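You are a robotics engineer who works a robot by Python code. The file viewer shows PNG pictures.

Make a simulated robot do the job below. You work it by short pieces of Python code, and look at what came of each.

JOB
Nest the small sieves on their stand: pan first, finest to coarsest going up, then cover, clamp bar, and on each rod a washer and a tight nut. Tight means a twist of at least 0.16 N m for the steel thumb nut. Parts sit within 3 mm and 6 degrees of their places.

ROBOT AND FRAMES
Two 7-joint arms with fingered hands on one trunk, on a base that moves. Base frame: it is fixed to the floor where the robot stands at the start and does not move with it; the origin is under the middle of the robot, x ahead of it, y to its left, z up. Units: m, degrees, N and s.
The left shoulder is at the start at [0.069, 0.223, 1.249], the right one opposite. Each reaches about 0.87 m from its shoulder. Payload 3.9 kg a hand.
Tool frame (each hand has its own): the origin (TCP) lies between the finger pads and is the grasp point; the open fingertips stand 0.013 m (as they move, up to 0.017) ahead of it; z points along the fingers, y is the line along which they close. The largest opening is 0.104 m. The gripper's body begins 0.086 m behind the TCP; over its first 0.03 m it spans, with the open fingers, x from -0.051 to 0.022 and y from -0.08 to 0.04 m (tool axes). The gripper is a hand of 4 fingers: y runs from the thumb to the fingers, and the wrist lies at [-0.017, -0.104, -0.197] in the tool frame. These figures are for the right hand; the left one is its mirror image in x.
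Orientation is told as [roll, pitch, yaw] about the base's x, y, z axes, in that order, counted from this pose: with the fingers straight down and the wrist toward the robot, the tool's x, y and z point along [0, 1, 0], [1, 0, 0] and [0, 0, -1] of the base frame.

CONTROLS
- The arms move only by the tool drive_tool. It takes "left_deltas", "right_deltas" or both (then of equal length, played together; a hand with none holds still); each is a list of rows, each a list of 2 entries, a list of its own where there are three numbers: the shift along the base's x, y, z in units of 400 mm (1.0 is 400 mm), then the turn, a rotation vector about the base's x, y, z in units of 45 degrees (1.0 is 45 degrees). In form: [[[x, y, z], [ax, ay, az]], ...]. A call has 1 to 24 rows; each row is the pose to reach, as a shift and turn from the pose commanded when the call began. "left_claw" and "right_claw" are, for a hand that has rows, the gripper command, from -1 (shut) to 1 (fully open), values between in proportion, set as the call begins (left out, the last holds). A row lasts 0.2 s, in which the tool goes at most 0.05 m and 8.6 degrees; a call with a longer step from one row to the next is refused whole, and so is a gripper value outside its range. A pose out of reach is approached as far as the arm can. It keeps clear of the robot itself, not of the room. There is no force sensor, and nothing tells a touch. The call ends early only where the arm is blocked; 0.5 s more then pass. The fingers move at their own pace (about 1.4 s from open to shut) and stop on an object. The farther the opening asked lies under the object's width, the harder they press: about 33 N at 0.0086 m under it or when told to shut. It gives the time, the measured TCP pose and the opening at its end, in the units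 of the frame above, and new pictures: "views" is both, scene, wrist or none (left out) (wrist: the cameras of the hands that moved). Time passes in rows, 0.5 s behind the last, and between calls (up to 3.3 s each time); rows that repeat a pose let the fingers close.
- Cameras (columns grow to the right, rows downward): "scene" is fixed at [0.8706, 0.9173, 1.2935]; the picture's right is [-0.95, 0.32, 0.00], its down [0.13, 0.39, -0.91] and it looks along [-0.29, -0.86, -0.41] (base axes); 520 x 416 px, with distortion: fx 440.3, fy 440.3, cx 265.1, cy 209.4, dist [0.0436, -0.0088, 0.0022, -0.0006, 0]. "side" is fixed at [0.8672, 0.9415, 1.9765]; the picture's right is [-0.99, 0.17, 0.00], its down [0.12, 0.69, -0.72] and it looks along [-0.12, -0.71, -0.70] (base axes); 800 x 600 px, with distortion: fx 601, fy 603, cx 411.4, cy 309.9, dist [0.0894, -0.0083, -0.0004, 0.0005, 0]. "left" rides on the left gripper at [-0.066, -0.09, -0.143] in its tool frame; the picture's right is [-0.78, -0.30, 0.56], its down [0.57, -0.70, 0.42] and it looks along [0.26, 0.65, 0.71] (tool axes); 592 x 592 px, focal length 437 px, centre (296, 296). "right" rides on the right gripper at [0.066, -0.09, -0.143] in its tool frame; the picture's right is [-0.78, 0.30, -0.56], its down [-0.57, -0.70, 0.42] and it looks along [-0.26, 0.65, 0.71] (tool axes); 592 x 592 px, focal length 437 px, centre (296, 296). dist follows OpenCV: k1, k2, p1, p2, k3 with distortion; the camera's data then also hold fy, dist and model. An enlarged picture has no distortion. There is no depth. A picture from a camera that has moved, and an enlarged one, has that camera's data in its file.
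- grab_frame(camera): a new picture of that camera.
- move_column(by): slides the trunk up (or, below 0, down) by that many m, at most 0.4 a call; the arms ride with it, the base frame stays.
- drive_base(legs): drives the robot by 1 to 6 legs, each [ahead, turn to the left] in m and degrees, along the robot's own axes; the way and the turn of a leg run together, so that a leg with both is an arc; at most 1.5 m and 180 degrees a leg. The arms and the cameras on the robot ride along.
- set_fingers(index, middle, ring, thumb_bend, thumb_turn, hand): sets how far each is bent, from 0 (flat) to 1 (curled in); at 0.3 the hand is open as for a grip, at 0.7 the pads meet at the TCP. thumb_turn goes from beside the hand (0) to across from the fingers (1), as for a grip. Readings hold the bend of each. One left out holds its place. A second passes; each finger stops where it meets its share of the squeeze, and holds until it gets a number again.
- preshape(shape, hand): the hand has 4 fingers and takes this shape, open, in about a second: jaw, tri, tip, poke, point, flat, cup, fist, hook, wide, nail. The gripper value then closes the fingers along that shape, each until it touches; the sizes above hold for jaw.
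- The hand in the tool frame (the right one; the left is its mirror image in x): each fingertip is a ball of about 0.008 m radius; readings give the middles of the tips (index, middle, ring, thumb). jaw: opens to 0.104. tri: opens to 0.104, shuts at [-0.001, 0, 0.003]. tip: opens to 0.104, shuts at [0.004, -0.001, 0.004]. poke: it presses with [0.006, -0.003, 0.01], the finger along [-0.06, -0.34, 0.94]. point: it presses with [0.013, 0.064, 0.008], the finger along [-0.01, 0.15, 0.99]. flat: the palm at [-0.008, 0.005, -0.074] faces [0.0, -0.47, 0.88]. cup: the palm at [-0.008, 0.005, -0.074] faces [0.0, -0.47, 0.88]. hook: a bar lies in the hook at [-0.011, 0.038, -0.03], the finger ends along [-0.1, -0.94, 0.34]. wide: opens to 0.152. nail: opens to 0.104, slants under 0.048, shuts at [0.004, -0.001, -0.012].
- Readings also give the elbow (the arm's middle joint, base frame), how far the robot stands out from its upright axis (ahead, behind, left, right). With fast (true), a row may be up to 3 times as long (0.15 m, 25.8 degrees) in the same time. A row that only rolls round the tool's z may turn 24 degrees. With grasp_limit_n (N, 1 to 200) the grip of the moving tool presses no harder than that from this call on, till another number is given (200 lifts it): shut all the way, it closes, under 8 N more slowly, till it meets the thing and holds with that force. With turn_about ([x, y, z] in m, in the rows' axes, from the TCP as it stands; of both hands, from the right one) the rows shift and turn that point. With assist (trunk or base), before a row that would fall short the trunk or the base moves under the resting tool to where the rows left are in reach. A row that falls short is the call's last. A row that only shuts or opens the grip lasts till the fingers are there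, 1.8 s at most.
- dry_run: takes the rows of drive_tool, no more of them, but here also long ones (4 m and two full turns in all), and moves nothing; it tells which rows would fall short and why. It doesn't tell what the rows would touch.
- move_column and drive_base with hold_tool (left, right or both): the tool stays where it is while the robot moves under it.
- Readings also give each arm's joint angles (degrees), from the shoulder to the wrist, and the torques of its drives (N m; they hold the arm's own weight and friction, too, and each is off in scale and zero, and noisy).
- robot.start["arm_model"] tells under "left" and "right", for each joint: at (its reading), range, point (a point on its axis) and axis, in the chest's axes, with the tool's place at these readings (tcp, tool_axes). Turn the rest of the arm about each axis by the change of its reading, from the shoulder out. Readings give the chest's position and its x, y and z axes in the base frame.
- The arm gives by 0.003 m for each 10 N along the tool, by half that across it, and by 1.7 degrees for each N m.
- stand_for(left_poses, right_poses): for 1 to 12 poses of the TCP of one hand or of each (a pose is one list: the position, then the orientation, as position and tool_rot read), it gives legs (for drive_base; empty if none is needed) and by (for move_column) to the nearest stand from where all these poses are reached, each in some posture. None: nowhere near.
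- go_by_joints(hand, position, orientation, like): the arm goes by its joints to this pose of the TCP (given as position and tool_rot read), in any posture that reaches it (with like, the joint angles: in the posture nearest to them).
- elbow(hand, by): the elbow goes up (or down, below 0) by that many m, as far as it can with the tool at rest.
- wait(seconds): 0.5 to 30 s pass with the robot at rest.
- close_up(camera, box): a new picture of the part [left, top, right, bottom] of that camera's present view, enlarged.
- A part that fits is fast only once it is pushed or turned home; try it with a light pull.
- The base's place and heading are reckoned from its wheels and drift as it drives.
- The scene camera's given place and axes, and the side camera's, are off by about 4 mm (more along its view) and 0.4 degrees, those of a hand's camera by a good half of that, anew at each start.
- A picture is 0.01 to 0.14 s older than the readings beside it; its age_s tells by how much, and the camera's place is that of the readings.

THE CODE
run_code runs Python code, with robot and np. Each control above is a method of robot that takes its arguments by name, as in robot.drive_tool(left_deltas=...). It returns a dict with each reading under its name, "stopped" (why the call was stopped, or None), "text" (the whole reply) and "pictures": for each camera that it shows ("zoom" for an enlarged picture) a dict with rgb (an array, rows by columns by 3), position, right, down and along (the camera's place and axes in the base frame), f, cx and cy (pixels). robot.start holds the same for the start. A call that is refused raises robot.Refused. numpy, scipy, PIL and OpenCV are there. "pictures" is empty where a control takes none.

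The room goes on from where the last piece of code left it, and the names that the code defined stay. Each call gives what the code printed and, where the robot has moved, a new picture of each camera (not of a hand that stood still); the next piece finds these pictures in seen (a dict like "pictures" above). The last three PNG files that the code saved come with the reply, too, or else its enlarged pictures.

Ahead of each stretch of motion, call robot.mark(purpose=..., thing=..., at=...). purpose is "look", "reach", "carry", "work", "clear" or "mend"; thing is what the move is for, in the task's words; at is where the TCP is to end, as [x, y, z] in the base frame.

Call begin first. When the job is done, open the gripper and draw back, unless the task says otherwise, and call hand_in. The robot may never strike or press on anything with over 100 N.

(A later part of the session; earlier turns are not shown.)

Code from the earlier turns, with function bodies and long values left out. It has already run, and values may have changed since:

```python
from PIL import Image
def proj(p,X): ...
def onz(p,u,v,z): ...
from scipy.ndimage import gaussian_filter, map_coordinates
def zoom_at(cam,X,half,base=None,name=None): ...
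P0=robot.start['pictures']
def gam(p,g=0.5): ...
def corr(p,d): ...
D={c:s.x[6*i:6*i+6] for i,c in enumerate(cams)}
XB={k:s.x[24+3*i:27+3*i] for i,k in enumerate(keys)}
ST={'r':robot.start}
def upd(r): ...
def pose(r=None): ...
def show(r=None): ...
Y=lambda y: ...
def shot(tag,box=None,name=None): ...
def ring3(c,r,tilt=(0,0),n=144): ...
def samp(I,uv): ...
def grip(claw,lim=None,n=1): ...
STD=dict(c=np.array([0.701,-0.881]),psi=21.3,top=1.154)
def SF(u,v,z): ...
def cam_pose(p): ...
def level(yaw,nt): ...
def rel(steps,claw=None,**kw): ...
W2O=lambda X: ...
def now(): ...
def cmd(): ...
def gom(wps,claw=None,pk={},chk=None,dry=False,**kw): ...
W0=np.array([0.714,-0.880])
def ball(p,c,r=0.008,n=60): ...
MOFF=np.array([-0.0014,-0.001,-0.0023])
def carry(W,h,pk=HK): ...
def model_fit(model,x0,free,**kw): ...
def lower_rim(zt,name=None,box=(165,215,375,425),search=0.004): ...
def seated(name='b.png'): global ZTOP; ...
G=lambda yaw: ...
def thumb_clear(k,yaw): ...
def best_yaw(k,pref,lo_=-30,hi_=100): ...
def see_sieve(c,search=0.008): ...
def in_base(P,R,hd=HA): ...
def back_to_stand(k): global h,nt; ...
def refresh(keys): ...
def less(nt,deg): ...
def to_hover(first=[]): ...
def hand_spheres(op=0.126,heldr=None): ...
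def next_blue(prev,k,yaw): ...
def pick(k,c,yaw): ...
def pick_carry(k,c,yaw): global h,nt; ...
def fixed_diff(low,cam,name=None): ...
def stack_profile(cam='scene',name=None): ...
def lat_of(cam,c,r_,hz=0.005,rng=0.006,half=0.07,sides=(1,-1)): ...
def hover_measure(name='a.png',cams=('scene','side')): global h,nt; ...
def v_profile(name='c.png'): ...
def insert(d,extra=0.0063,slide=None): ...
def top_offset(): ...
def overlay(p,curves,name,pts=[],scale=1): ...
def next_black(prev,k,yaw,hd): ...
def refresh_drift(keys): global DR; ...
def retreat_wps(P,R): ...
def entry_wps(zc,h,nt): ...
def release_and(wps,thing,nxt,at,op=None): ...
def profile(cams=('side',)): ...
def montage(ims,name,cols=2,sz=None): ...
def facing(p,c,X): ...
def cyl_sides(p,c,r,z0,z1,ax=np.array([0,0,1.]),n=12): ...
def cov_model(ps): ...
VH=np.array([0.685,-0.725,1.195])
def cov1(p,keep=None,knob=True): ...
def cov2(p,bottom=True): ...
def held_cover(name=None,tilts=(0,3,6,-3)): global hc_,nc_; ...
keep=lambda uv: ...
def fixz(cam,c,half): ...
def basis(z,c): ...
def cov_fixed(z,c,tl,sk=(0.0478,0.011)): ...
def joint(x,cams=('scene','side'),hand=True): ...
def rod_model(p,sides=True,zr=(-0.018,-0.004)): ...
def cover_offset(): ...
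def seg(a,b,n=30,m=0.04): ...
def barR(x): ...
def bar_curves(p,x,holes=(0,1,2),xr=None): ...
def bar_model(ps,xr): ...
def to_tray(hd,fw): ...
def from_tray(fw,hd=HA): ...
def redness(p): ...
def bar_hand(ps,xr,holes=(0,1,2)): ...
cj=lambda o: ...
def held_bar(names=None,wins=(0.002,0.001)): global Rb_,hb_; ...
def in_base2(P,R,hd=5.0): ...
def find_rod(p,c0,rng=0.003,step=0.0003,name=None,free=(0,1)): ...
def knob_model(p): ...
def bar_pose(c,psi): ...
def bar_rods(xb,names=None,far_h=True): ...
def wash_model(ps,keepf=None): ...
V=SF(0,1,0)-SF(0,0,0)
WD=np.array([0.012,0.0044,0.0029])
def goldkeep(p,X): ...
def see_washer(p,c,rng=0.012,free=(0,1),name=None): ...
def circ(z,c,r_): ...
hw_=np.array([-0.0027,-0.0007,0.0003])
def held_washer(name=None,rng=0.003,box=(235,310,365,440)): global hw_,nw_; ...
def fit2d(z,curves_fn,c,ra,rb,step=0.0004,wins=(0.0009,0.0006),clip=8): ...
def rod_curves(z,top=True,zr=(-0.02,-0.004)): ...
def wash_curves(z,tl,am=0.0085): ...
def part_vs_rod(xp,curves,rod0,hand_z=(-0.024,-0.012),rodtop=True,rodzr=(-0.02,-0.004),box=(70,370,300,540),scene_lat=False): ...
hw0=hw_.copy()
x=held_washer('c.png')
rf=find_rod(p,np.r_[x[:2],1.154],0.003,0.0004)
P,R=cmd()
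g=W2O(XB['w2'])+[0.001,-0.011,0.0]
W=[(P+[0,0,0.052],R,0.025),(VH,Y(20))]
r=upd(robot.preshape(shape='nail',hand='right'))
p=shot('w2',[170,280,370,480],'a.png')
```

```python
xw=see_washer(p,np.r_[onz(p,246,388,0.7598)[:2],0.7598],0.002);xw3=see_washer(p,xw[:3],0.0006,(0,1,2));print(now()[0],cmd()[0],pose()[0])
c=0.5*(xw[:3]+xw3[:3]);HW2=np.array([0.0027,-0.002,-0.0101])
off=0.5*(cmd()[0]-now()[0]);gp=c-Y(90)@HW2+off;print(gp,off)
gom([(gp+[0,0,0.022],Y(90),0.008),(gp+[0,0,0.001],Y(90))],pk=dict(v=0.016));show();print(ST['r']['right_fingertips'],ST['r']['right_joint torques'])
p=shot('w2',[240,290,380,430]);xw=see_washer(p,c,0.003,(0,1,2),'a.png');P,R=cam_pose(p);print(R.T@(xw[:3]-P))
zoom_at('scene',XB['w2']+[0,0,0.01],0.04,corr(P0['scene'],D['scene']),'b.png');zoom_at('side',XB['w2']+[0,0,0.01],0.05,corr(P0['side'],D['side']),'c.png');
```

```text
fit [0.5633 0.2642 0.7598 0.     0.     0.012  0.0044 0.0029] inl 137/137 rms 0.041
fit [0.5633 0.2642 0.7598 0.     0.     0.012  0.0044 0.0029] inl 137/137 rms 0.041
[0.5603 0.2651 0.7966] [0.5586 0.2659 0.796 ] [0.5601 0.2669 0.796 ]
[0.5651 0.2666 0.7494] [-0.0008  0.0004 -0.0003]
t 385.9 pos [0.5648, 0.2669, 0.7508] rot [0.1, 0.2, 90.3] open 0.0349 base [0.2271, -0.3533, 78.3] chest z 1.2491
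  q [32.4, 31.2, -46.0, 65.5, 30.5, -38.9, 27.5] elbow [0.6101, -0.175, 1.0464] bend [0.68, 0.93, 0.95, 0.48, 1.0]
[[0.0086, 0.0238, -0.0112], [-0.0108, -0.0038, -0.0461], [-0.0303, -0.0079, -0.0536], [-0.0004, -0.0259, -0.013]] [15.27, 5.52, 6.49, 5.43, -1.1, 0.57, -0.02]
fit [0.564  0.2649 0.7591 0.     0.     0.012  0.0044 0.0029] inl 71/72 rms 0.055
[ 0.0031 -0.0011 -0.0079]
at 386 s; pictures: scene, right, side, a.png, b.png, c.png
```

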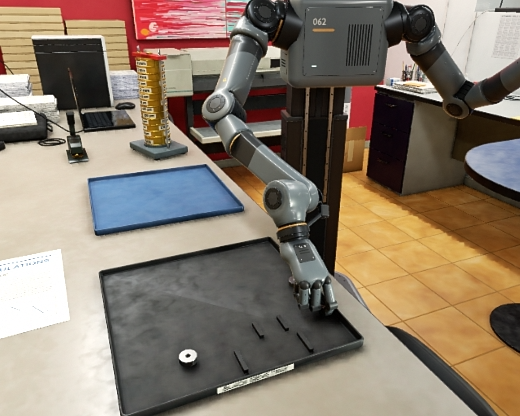

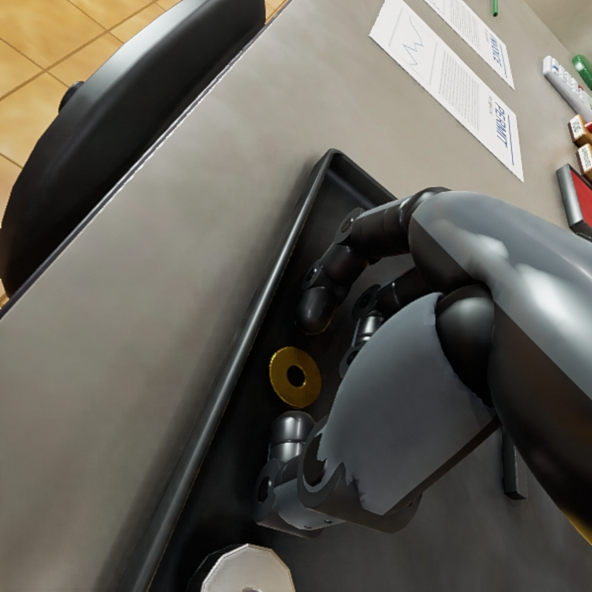

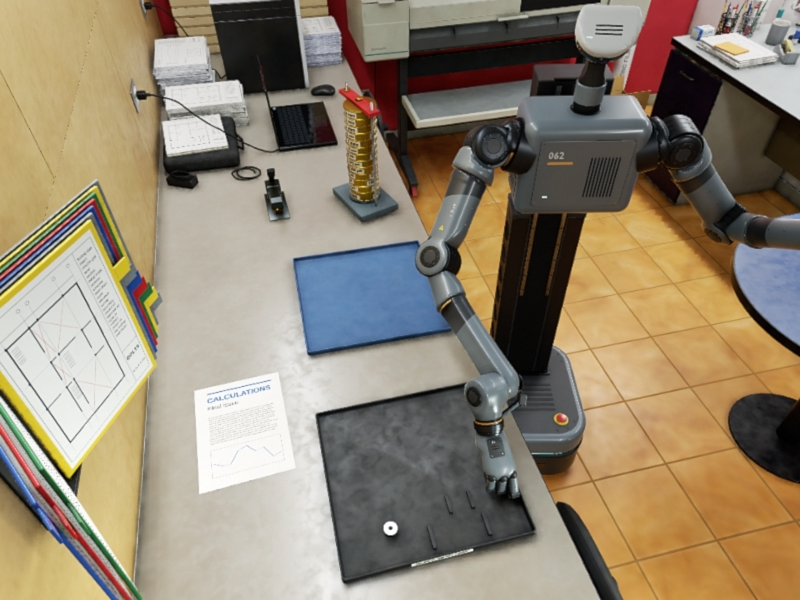

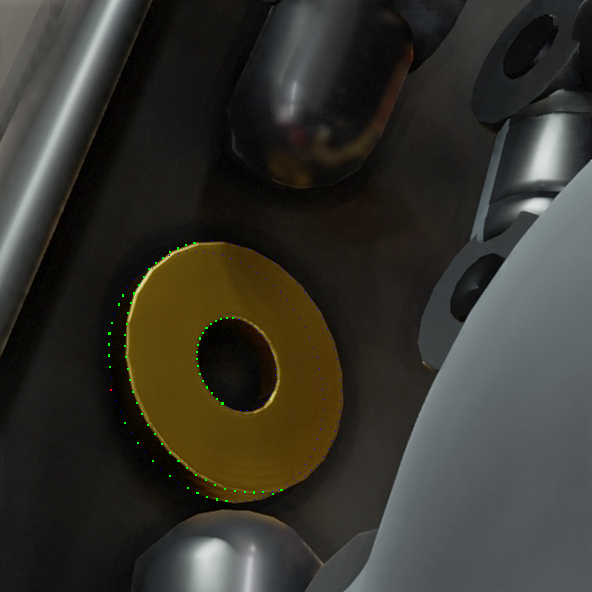

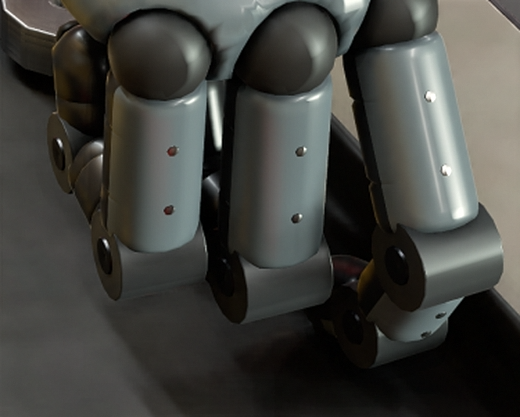

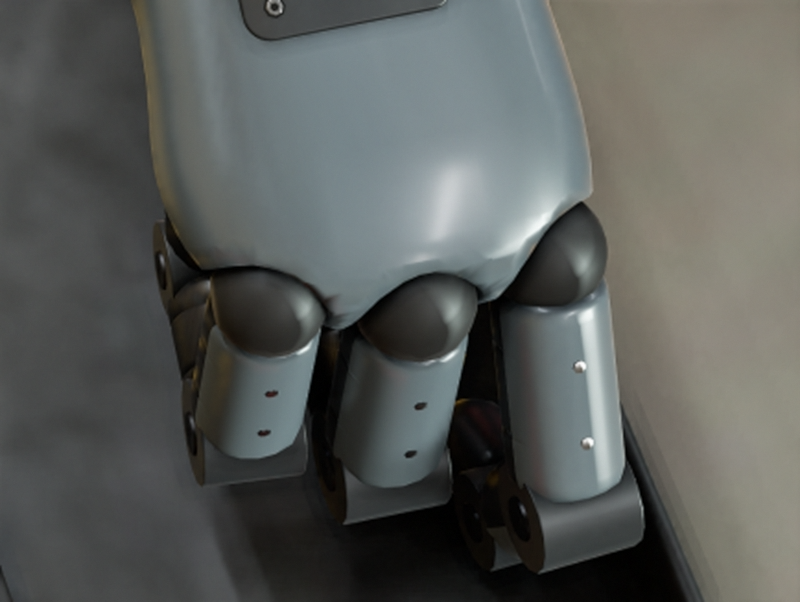

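```python
mw=lambda x:[(p,ring3(x[:3],WD[0],n=72),None,True),(p,ring3(x[:3],WD[1],n=40),None,True)]
xx=model_fit(lambda x:[(gp_,X,k,c_) for (_,X,k,c_) in mw(x)],xw[:3],[0,1,2],wins=(0.0006,0.0004,0.0003)) if (gp_:=gam(p,0.6)) else None
hw=R.T@(xx[:3]-P);print(hw)
dz=float(np.clip(hw[2]-(-0.0101)+0.0008,0.001,0.004));print('down',dz)
tq0=np.array(ST['r']['right_joint torques'])
r=rel([(0,0,-dz*0.6),(0,0,-dz)]);print(r['right_fingertips'],np.array(r['right_joint torques'])-tq0)
r=grip(-1,5,n=2);show();print(r['right_fingertips'],np.array(r['right_joint torques'])-tq0)
p=shot('w2',[240,290,380,430]);Image.fromarray(gam(p,0.6)['rgb']).save('a.png')
zoom_at('scene',XB['w2']+[0,0,0.01],0.04,corr(P0['scene'],D['scene']),'b.png');
```

```text
fit [0.5637 0.2645 0.7598] inl 111/111 rms 0.046
[ 0.0033 -0.0015 -0.0085]
down 0.002401390463672865
[[0.0088, 0.0243, -0.0128], [-0.0108, -0.0038, -0.0461], [-0.0303, -0.0079, -0.0536], [-0.0004, -0.0259, -0.013]] [-2.34 -1.31 -1.42 -1.39  0.37 -0.29 -0.03]
t 387.5 pos [0.5663, 0.2651, 0.7486] rot [0.1, -0.1, 90.3] open 0.022 base [0.2271, -0.3534, 78.3] chest z 1.2491
  q [32.3, 31.0, -46.0, 65.3, 30.2, -38.7, 27.6] elbow [0.6076, -0.1725, 1.0469] bend [0.73, 0.93, 0.95, 0.5, 1.0]
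[[0.0089, 0.0147, -0.0123], [-0.0108, -0.0038, -0.0461], [-0.0303, -0.0079, -0.0536], [0.0006, -0.02, -0.0139]] [-1.25 -0.43 -1.   -1.18  0.29 -0.21 -0.06]
at 388 s; pictures: scene, right, side, a.png, b.png
```

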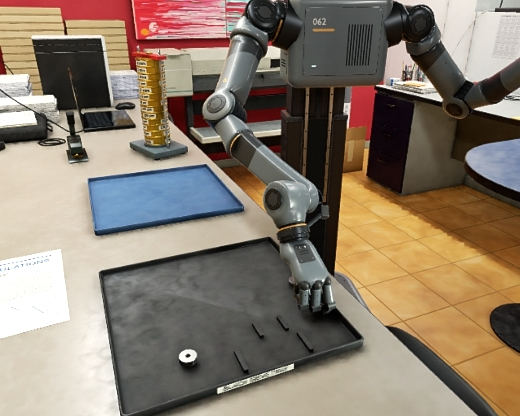

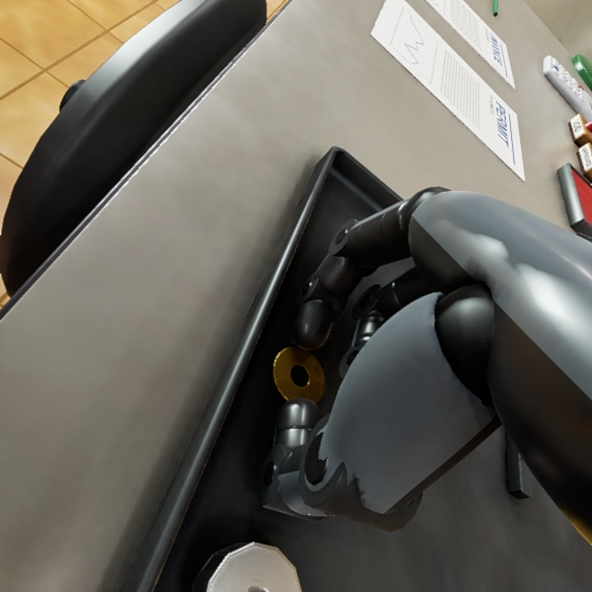

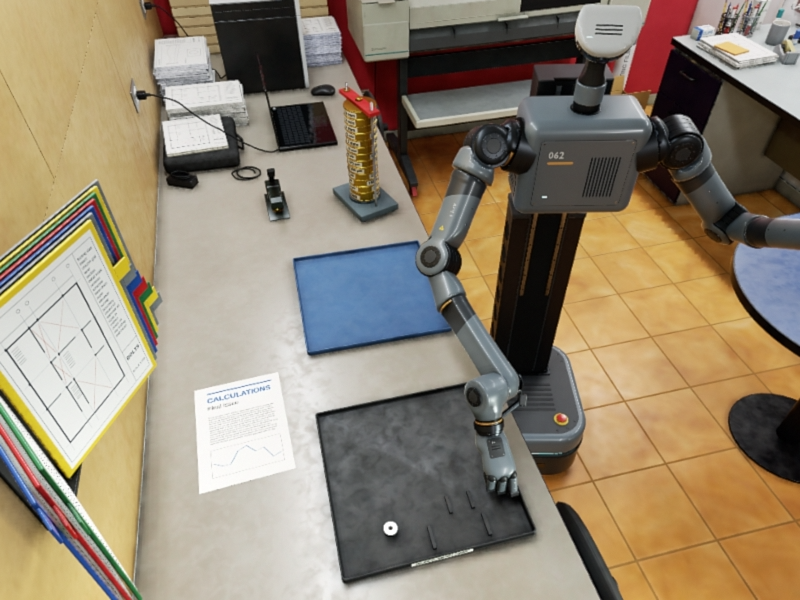

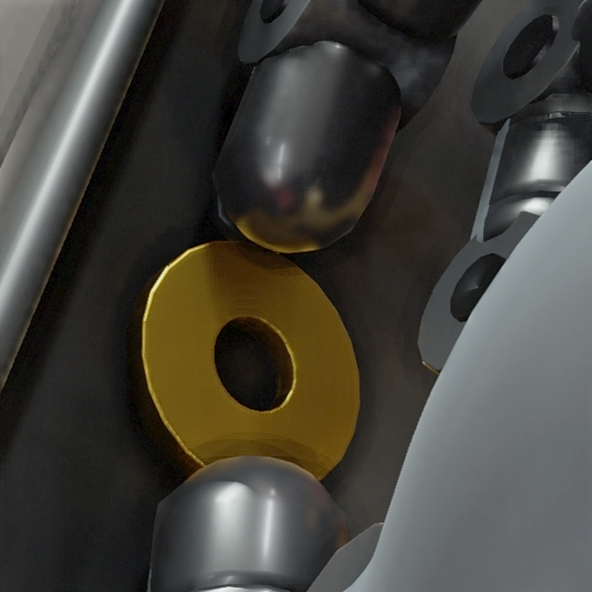

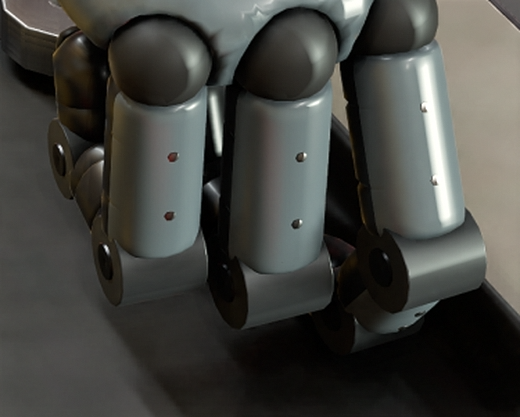

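```python
T=np.array(robot.dry_run(right_deltas=[[[0,0,0],[0,0,0]]])['right fingertips at the last pose, as now bent (base frame)']);print(T,np.linalg.norm(T[0]-T[3]))
p=shot('w2',[250,300,360,410]);gp_=gam(p,0.6);Image.fromarray(gam(p,0.45)['rgb']).save('a.png');P,R=cam_pose(p)
m5=lambda x:[(gp_,ring3(x[:3],WD[0],x[3:5],n=72),None,True),(gp_,ring3(x[:3],WD[1],x[3:5],n=40),None,True)]
xx=model_fit(m5,np.r_[xx[:3],0,0],[0,1,2],wins=(0.002,0.001,0.0005));xx=model_fit(m5,xx,[0,1,2,3,4],wins=(0.0005,0.0003),names=['b.png']);print(R.T@(xx[:3]-P)-MOFF,np.degrees(xx[3:5]))
print({k:v for k,v in ST['r'].items() if k not in('pictures',)}['text'][:1500])
```

```text
[[0.556 0.281 0.76 ]
 [0.576 0.262 0.794]
 [0.595 0.259 0.802]
 [0.564 0.246 0.762]] 0.035958309192730416
fit [0.5637 0.2628 0.7594 0.     0.    ] inl 102/109 rms 0.051
fit [ 0.5639  0.2631  0.759  -0.0008 -0.0088] inl 103/106 rms 0.044
[ 0.0039 -0.0004 -0.0077] [-0.0485 -0.5052]
clock: 387.5
left_position: [-0.1551, 0.2183, 1.0094]
left_tool_rot: [0.0, 0.0, 78.6]
left_opening: 0.1037
left_shape: jaw
left_bend: [0.3, 0.3, 0.3, 0.3, 0.98]
left_fingertips: [[-0.0121, 0.059, 0.003], [0.0111, 0.0597, 0.0042], [0.0362, 0.0596, 0.0002], [0.0001, -0.0597, 0.0004]]
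left_joint angles: [-1.6, 38.7, 25.2, 116.8, 45.4, -87.6, -1.3]
left_joint torques: [7.92, 11.56, 5.42, 5.38, -0.71, 0.71, -0.02]
left_elbow: [-0.1583, -0.1818, 1.0311]
right_position: [0.5663, 0.2651, 0.7486]
right_tool_rot: [0.1, -0.1, 90.3]
right_opening: 0.022
right_shape: nail
right_bend: [0.73, 0.93, 0.95, 0.5, 1.0]
right_fingertips: [[0.0089, 0.0147, -0.0123], [-0.0108, -0.0038, -0.0461], [-0.0303, -0.0079, -0.0536], [0.0006, -0.02, -0.0139]]
right_joint angles: [32.3, 31.0, -46.0, 65.3, 30.2, -38.7, 27.6]
right_joint torques: [14.02, 5.09, 5.49, 4.25, -0.81, 0.36, -0.08]
right_elbow: [0.6076, -0.1725, 1.0469]
right joints allow a turn about the tool's z of: [80.0, -50.0]
trunk travel left (down, up): [-0.702, 0.238]
robot x, y, heading: [0.2271, -0.3534, 78.3]
stands out: [0.73, 0.235, 0.539, 0.415]
chest position: [0.2262, -0.3524, 1.2491]
chest axes: [[0.1983, 0.9801, 0.0003], [-0.9801, 0.1983, -0.0002], [-0.0002, -0.0003, 1.0]]
at 388 s; pictures: scene, side, a.png, b.png
```

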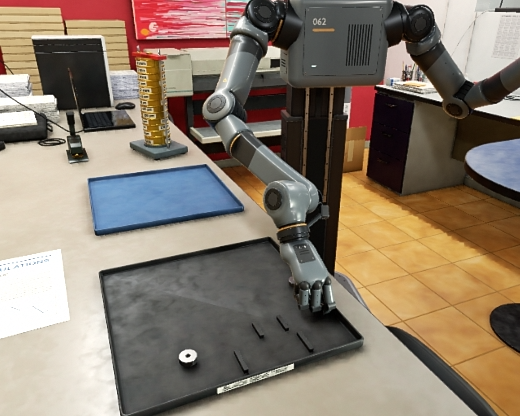

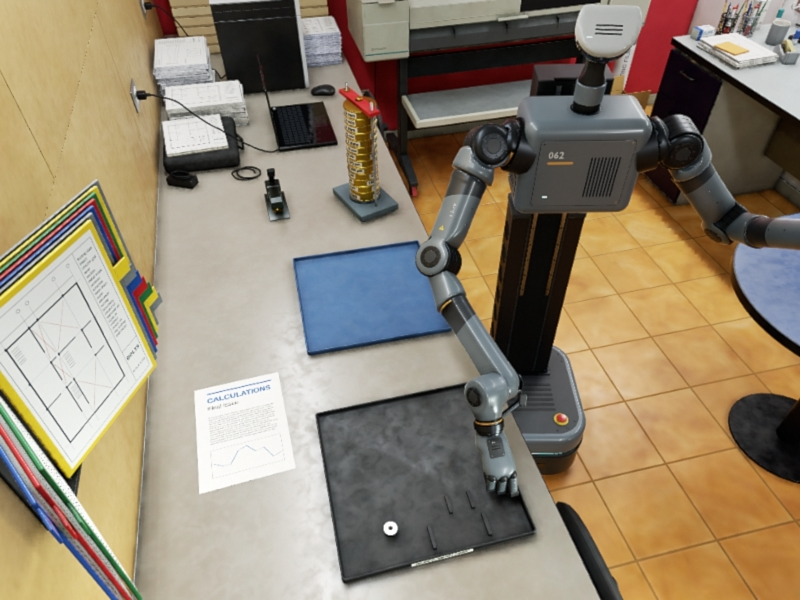

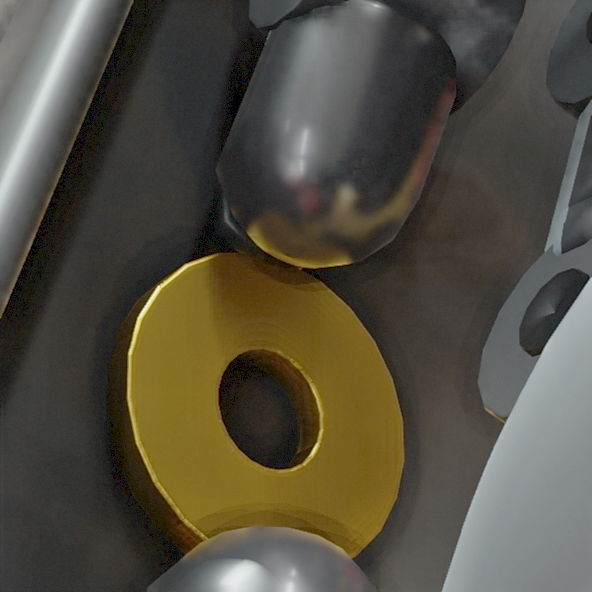

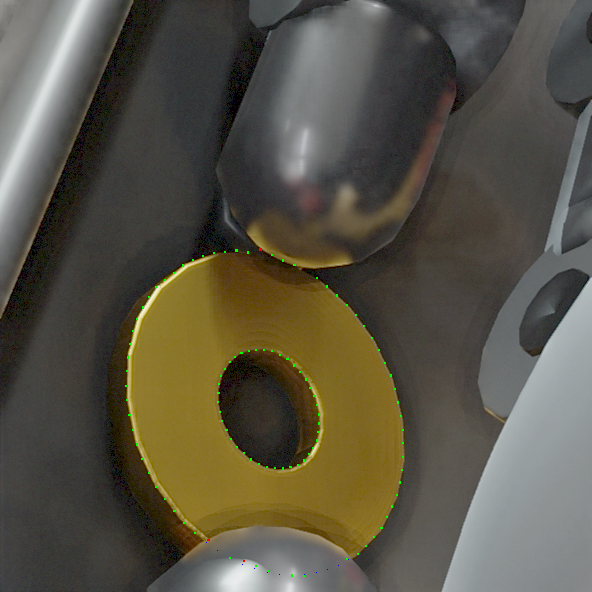

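```python
p=shot('w2',[240,300,390,450]);gp_=gam(p,0.5);P,R=cam_pose(p);T=np.array(ST['r']['right_fingertips'])
cur=[ball(p,P+R@(T[i]+MOFF)) for i in(0,3)]
overlay(gp_,cur+[ring3(xx[:3],WD[0]),ring3(xx[:3]-[0,0,0.003],WD[0])],'a.png')
lf=robot.grab_frame(camera='side')['pictures']['side']
z=zoom_at('scene',XB['w2']+[0,0,0.004],0.02,corr(P0['scene'],D['scene']));Image.fromarray(gam(z,0.45)['rgb']).save('b.png')
```

```text
at 388 s; pictures: a.png, b.png
```

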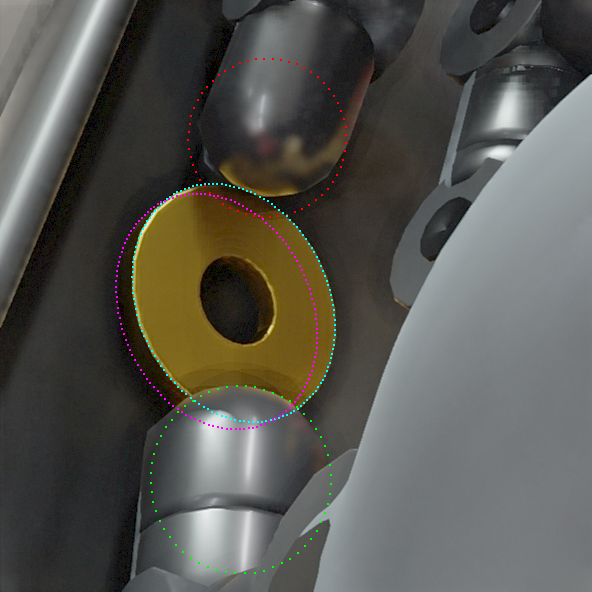

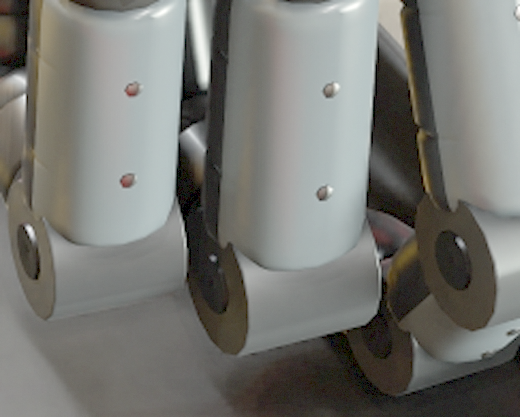

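```python
robot.mark(purpose='carry',thing='second washer',at=list(map(float,SF(0,0.078,1.142))))
hw_=R.T@(xx[:3]-P);nw_=np.array([0,0,-1.])
r=rel([(0,0,0.005),(0,0,0.012),(0,0,0.020),(0,0,0.028)]);show();print(r['right_fingertips'])
p=shot('w2',[220,290,380,450]);Image.fromarray(gam(p,0.6)['rgb']).save('a.png')
z=zoom_at('scene',XB['w2']+[0,0,0.018],0.04,corr(P0['scene'],D['scene']));Image.fromarray(gam(z,0.6)['rgb']).save('b.png')
```

```text
t 388.8 pos [0.5653, 0.2654, 0.7755] rot [0.1, -0.1, 90.3] open 0.0167 base [0.2271, -0.3533, 78.3] chest z 1.2491
  q [31.7, 33.6, -44.6, 71.4, 30.6, -42.9, 28.3] elbow [0.6192, -0.1786, 1.0509] bend [0.73, 0.99, 1.0, 0.5, 1.0]
[[0.0075, 0.0137, -0.0111], [-0.0103, -0.0034, -0.0549], [-0.0301, -0.006, -0.0615], [-0.0008, -0.0186, -0.0128]]
at 389 s; pictures: scene, right, side, a.png, b.png
```

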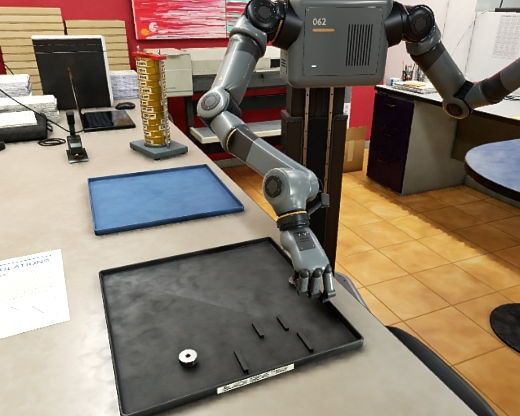

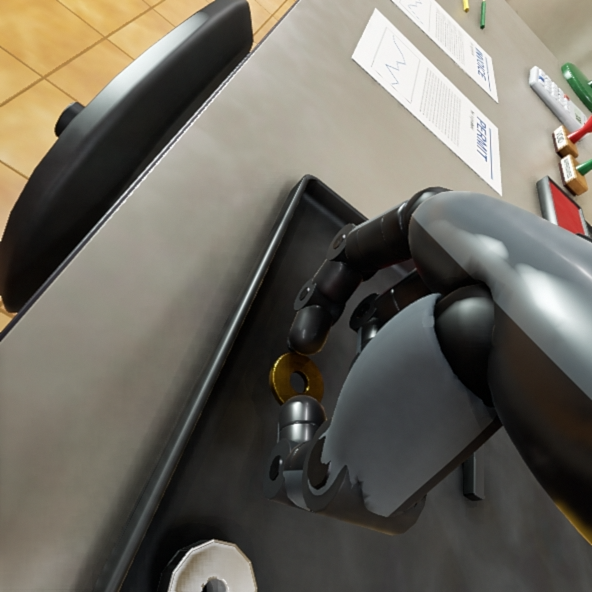

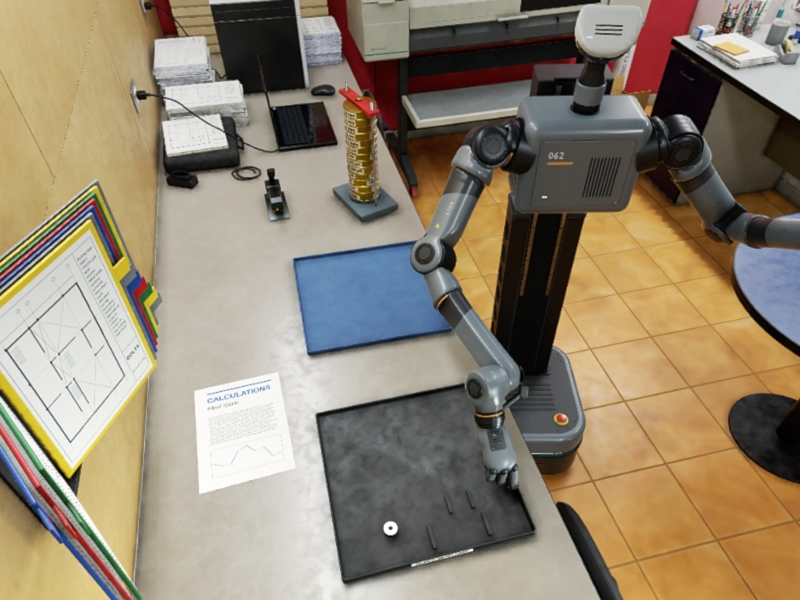

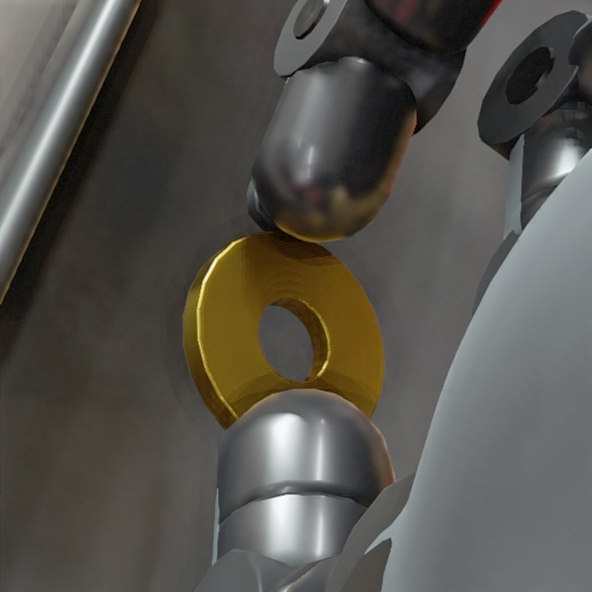

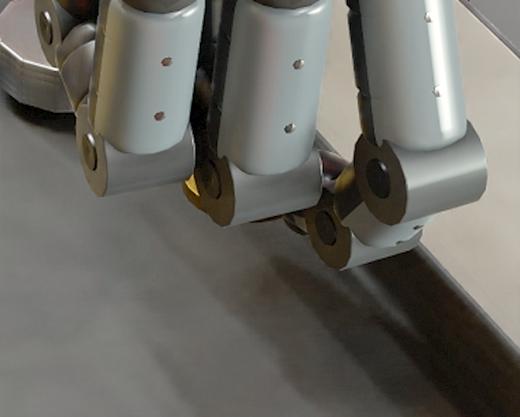

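```python
def goldkeep(p,X):
    if '_gm' not in p:
        I=gaussian_filter(p['rgb'].astype(float),(1,1,0));p['_gm']=((I[...,0]>1.9*I[...,2]+4)&(I[...,1]>1.35*I[...,2]+2)&(I[...,1]>0.45*I[...,0])&(I[...,0]>18)).astype(float)
    return samp(p['_gm'],proj(p,X))>0.5
x=held_washer('a.png',box=(245,320,355,430))
```

```text
fit [0.5645 0.263  0.7836 0.0017 0.0078 0.012  0.0044 0.0029] inl 99/99 rms 0.056
washer in tool [ 0.0008 -0.0022 -0.0076] [-0.0068 -0.004  -1.    ] tilt [0.1 0.4] [98, 99, 99, 99, 99]
at 389 s; pictures: a.png
```

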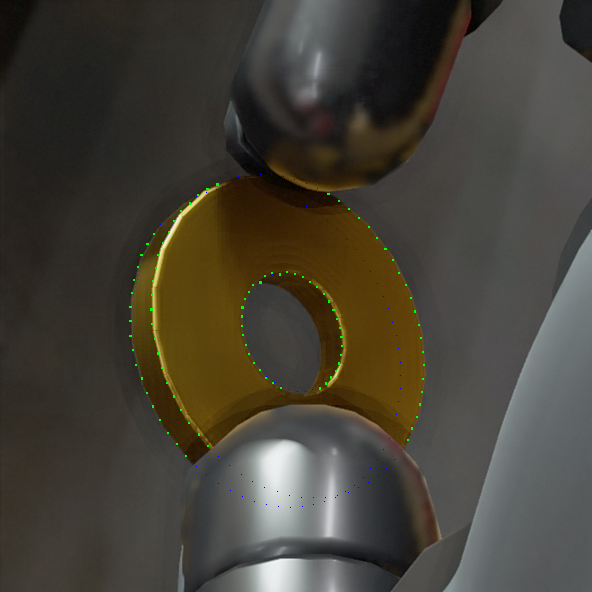

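```python
P,R=cmd();VH2=np.array([0.68,-0.735,1.188])
gom([(P+[0.005,0,0.04],R,0.03),in_base2(VH2,Y(20))],pk=dict(startv=0.15,acc=0.2,v=0.04));show();print(ST['r']['right_fingertips'])
assert not ST['r'].get('stopped') and ST['r']['right_opening']>0.008
x=held_washer('a.png',box=(245,320,355,430))
assert model_fit.inl>50
from_tray(0,6.0);show();print(ST['r']['right_fingertips'])
x=held_washer('b.png',box=(245,320,355,430))
```

```text
t 392.9 pos [0.7242, -0.0294, 1.1875] rot [-0.1, -0.2, 92.9] open 0.0167 base [0.2271, -0.3534, 78.3] chest z 1.2489
  q [-19.2, 70.9, 50.7, 130.3, 89.8, -88.2, 9.3] elbow [0.7293, -0.4217, 1.1796] bend [0.73, 0.99, 1.0, 0.5, 1.0]
[[0.0075, 0.0137, -0.0111], [-0.0103, -0.0034, -0.0549], [-0.0301, -0.006, -0.0615], [-0.0008, -0.0186, -0.0128]]
fit [ 0.7248 -0.0325  1.1937 -0.0533  0.0702  0.012   0.0044  0.0029] inl 105/107 rms 0.076
washer in tool [ 0.0008 -0.0013 -0.0067] [-0.0734  0.052  -0.9959] tilt [-3.1  4. ] [107, 107, 58, 106, 68]
t 396.7 pos [0.6712, -0.747, 1.1866] rot [-0.1, -0.1, 18.3] open 0.0167 base [0.2298, -0.3523, 3.7] chest z 1.2489
  q [-19.2, 71.0, 50.6, 130.2, 89.8, -88.2, 9.3] elbow [0.2941, -0.851, 1.1807] bend [0.73, 0.99, 1.0, 0.5, 1.0]
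[[0.0075, 0.0137, -0.0111], [-0.0103, -0.0034, -0.0549], [-0.0301, -0.006, -0.0615], [-0.0008, -0.0186, -0.0128]]
fit [ 0.6695 -0.746   1.1949  0.0645  0.0712  0.012   0.0044  0.0029] inl 98/98 rms 0.071
washer in tool [ 0.0007 -0.0017 -0.0074] [-0.0861  0.05   -0.995 ] tilt [3.7 4.1] [97, 98, 97, 97, 59]
at 397 s; pictures: scene, right, left, side, a.png, b.png
```

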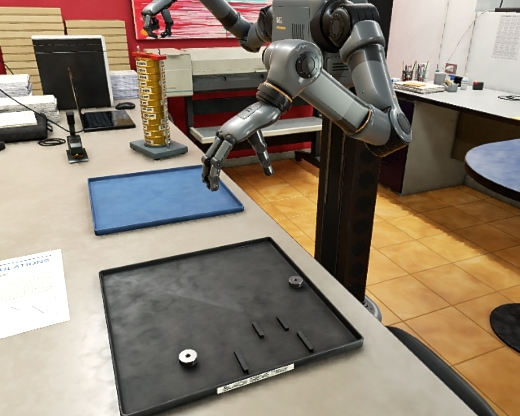

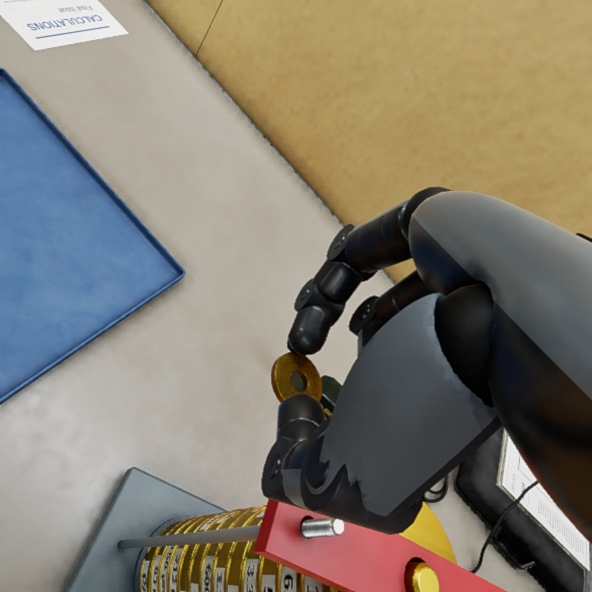

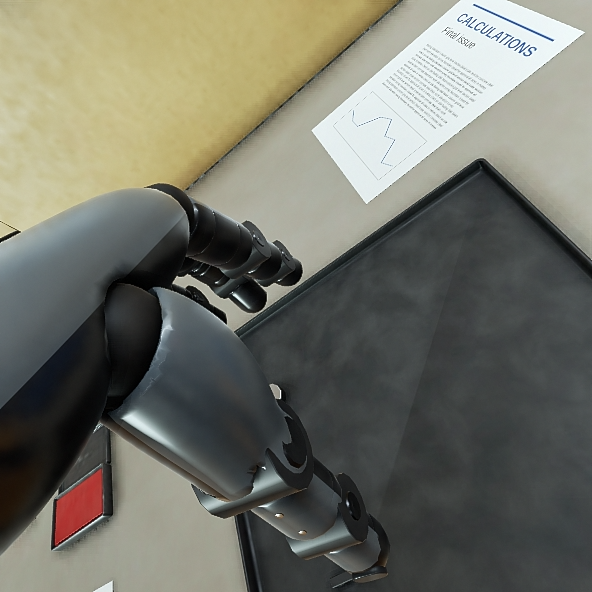

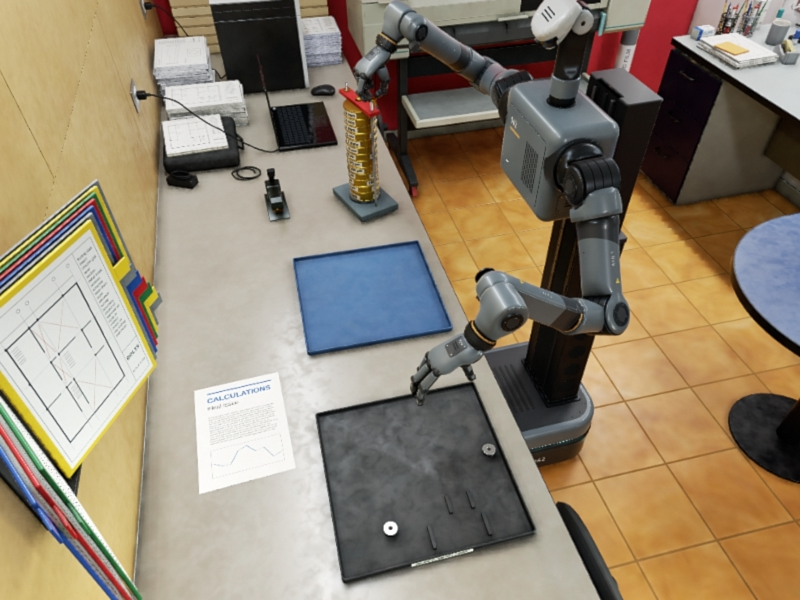

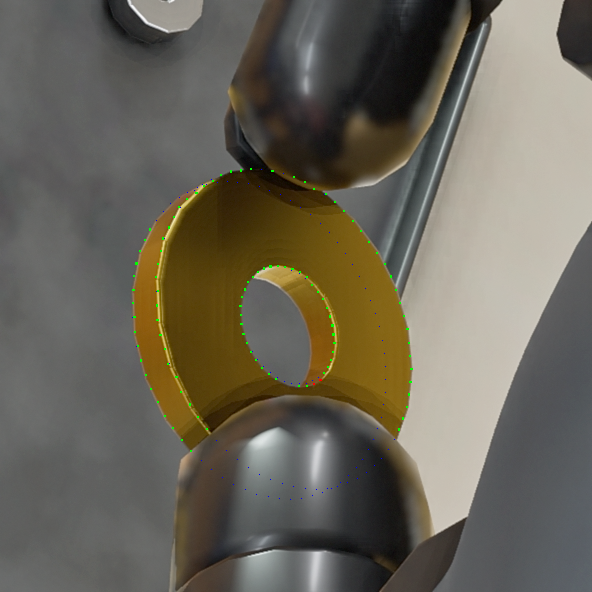

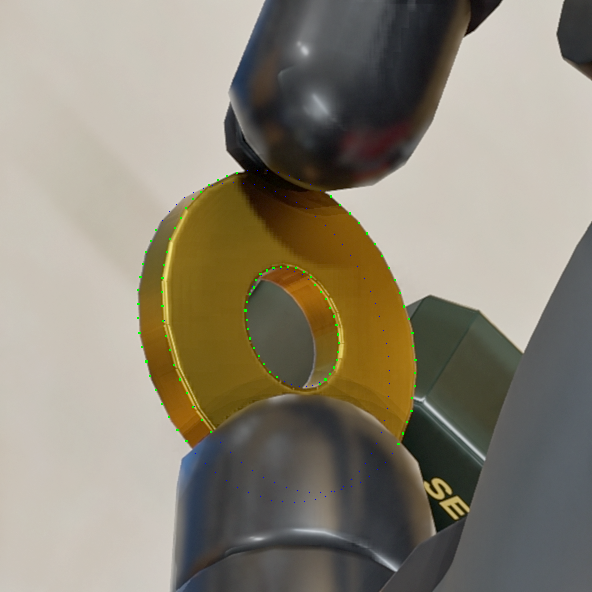

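```python
pf=shot('st');pr=shot('rod',[275,480,375,580]);rn=find_rod(pr,onz(pf,339,526,1.154),0.002);print(rn,SF(0,0.0779,1.154))
STD['c']=(rn-V*0.0779)[:2]
Rh=level(20,nw_);tgt=rn+[0,0,0.003+0.0055];off=0.5*(cmd()[0]-now()[0]);Ph=tgt-Rh@hw_+off
gom([(np.r_[Ph[:2]+[0,0.012],Ph[2]+0.018],Rh,0.012),(Ph,Rh)],pk=dict(v=0.022,startv=0.3,slow=(0.005,0.3),endv=0.3));show();print(ST['r']['right_fingertips'])
x=held_washer(box=(245,320,355,430))
def wash_curves2(z,tl): return wash_curves(z,tl,0.0095)
dd=part_vs_rod(x,wash_curves2,np.r_[rn[:2],x[2]-0.0085],hand_z=(-0.025,-0.015),rodzr=(-0.02,-0.005),box=(130,330,330,530))
```

```text
fit [ 0.6641 -0.8143  1.154   0.003   0.0039] inl 67/71 rms 0.055
[ 0.6641 -0.8143  1.154 ] [ 0.6673 -0.8125  1.154 ]
t 398.9 pos [0.666, -0.8146, 1.1568] rot [-4.9, -2.8, 20.0] open 0.0167 base [0.2298, -0.3523, 3.7] chest z 1.2489
  q [-22.7, 63.0, 52.5, 126.4, 84.3, -86.3, -6.1] elbow [0.2697, -0.8402, 1.1471] bend [0.73, 0.99, 1.0, 0.5, 1.0]
[[0.0075, 0.0137, -0.0111], [-0.0103, -0.0034, -0.0549], [-0.0301, -0.006, -0.0615], [-0.0008, -0.0186, -0.0128]]
fit [ 0.6641 -0.8129  1.1647  0.0013  0.0074  0.012   0.0044  0.0029] inl 97/97 rms 0.075
washer in tool [ 0.0008 -0.0018 -0.0076] [-0.0893  0.0549 -0.9945] tilt [0.1 0.4] [97, 83, 97, 63, 97]
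scene lat -1.22 vert -10.24 [0.0034 0.0009] [0.0048 0.0028] 47 43
side lat -0.17 vert -9.79 [ 0.0034 -0.0043] [ 0.0037 -0.0016] 64 71
hand lat -0.61 [0.33 0.94 0.  ] 24
rod top - part top (mm) [ -0.25  -0.43 -10.62] res [-0.31 -0.03  0.34  0.12]
at 399 s; pictures: scene, right, side, a.png, b.png, c.png
```

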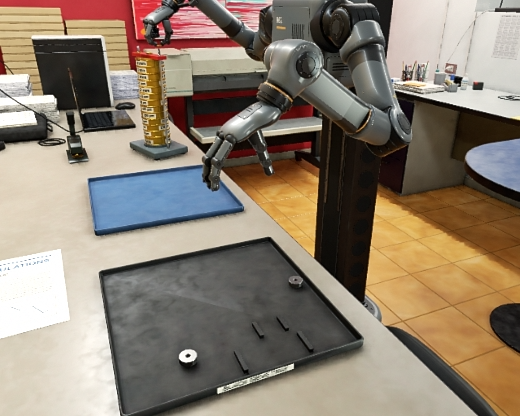

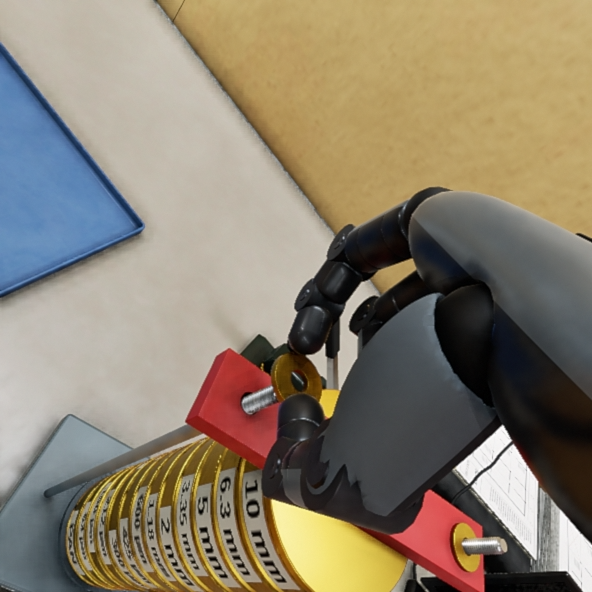

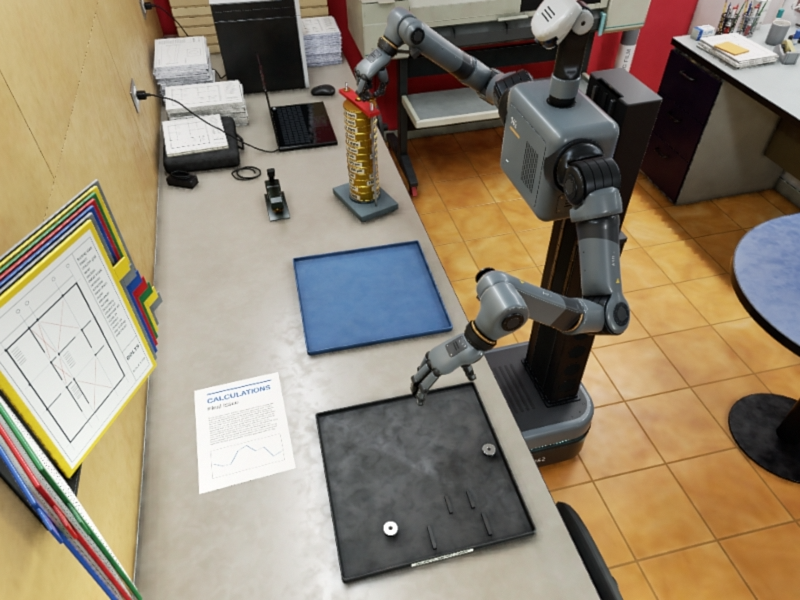

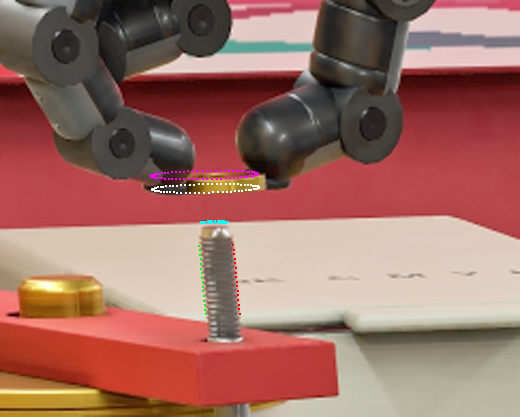

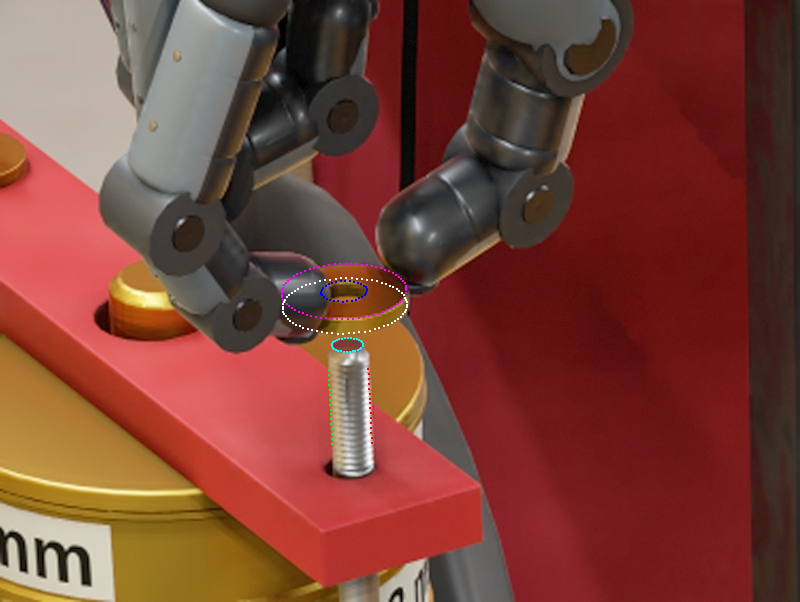

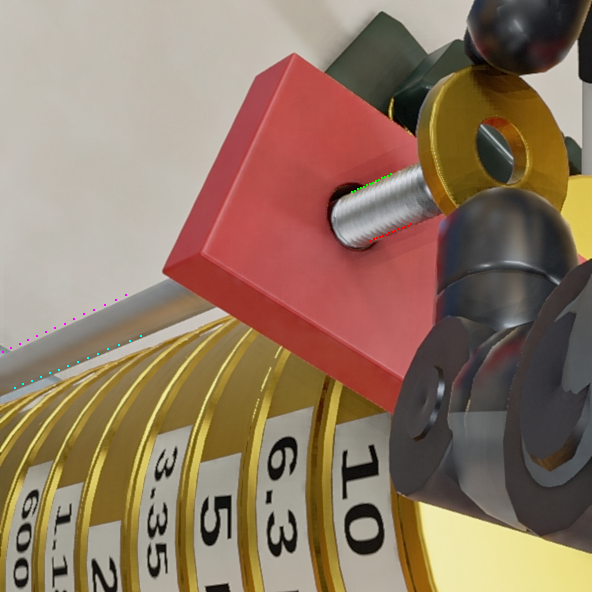

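```python
hw0=hw_.copy();nw0=nw_.copy()
r=rel([(-0.0002*a,-0.0004*a,-0.0135*b) for a,b in((1,0.15),(1,0.35),(1,0.55),(1,0.77),(1,1))]);show()
x=held_washer('c.png',box=(245,320,355,430));print(hw_-hw0,np.degrees(np.arccos(nw_@nw0)))
if np.linalg.norm(hw_-hw0)<0.0016 and np.degrees(np.arccos(nw_@nw0))<4 and model_fit.inl>60:
    r=rel([(0,0,-0.0145*b) for b in(0.2,0.5,0.8,1)]);x=held_washer('c.png',box=(245,320,355,430));print(hw_-hw0)
zoom_at('scene',np.r_[W0+V[:2]*0.078,1.145],0.03,corr(P0['scene'],D['scene']),'a.png');zoom_at('side',np.r_[W0+V[:2]*0.078,1.145],0.03,corr(P0['side'],D['side']),'b.png');
```

```text
t 400.2 pos [0.6656, -0.8145, 1.1419] rot [-4.9, -2.8, 20.0] open 0.0167 base [0.2298, -0.3523, 3.8] chest z 1.2498
  q [-23.7, 61.2, 51.5, 127.1, 82.9, -85.1, -7.2] elbow [0.2657, -0.8358, 1.1398] bend [0.73, 0.99, 1.0, 0.5, 1.0]
fit [ 0.6639 -0.8133  1.1511  0.0138  0.0258  0.012   0.0044  0.0029] inl 88/89 rms 0.070
washer in tool [ 0.001  -0.0019 -0.0081] [-0.1066  0.0665 -0.9921] tilt [0.8 1.5] [88, 77, 73, 88, 65]
[ 0.0002 -0.0001 -0.0005] 1.2014795555993865
fit [ 0.6627 -0.8151  1.1359  0.0249  0.0401  0.012   0.0044  0.0029] inl 75/76 rms 0.061
washer in tool [ 0.0009 -0.0019 -0.0083] [-0.1221  0.0772 -0.9895] tilt [1.4 2.3] [75, 74, 75, 71, 68]
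[ 0.0001 -0.0001 -0.0006]
at 401 s; pictures: scene, right, side, c.png, a.png, b.png
```

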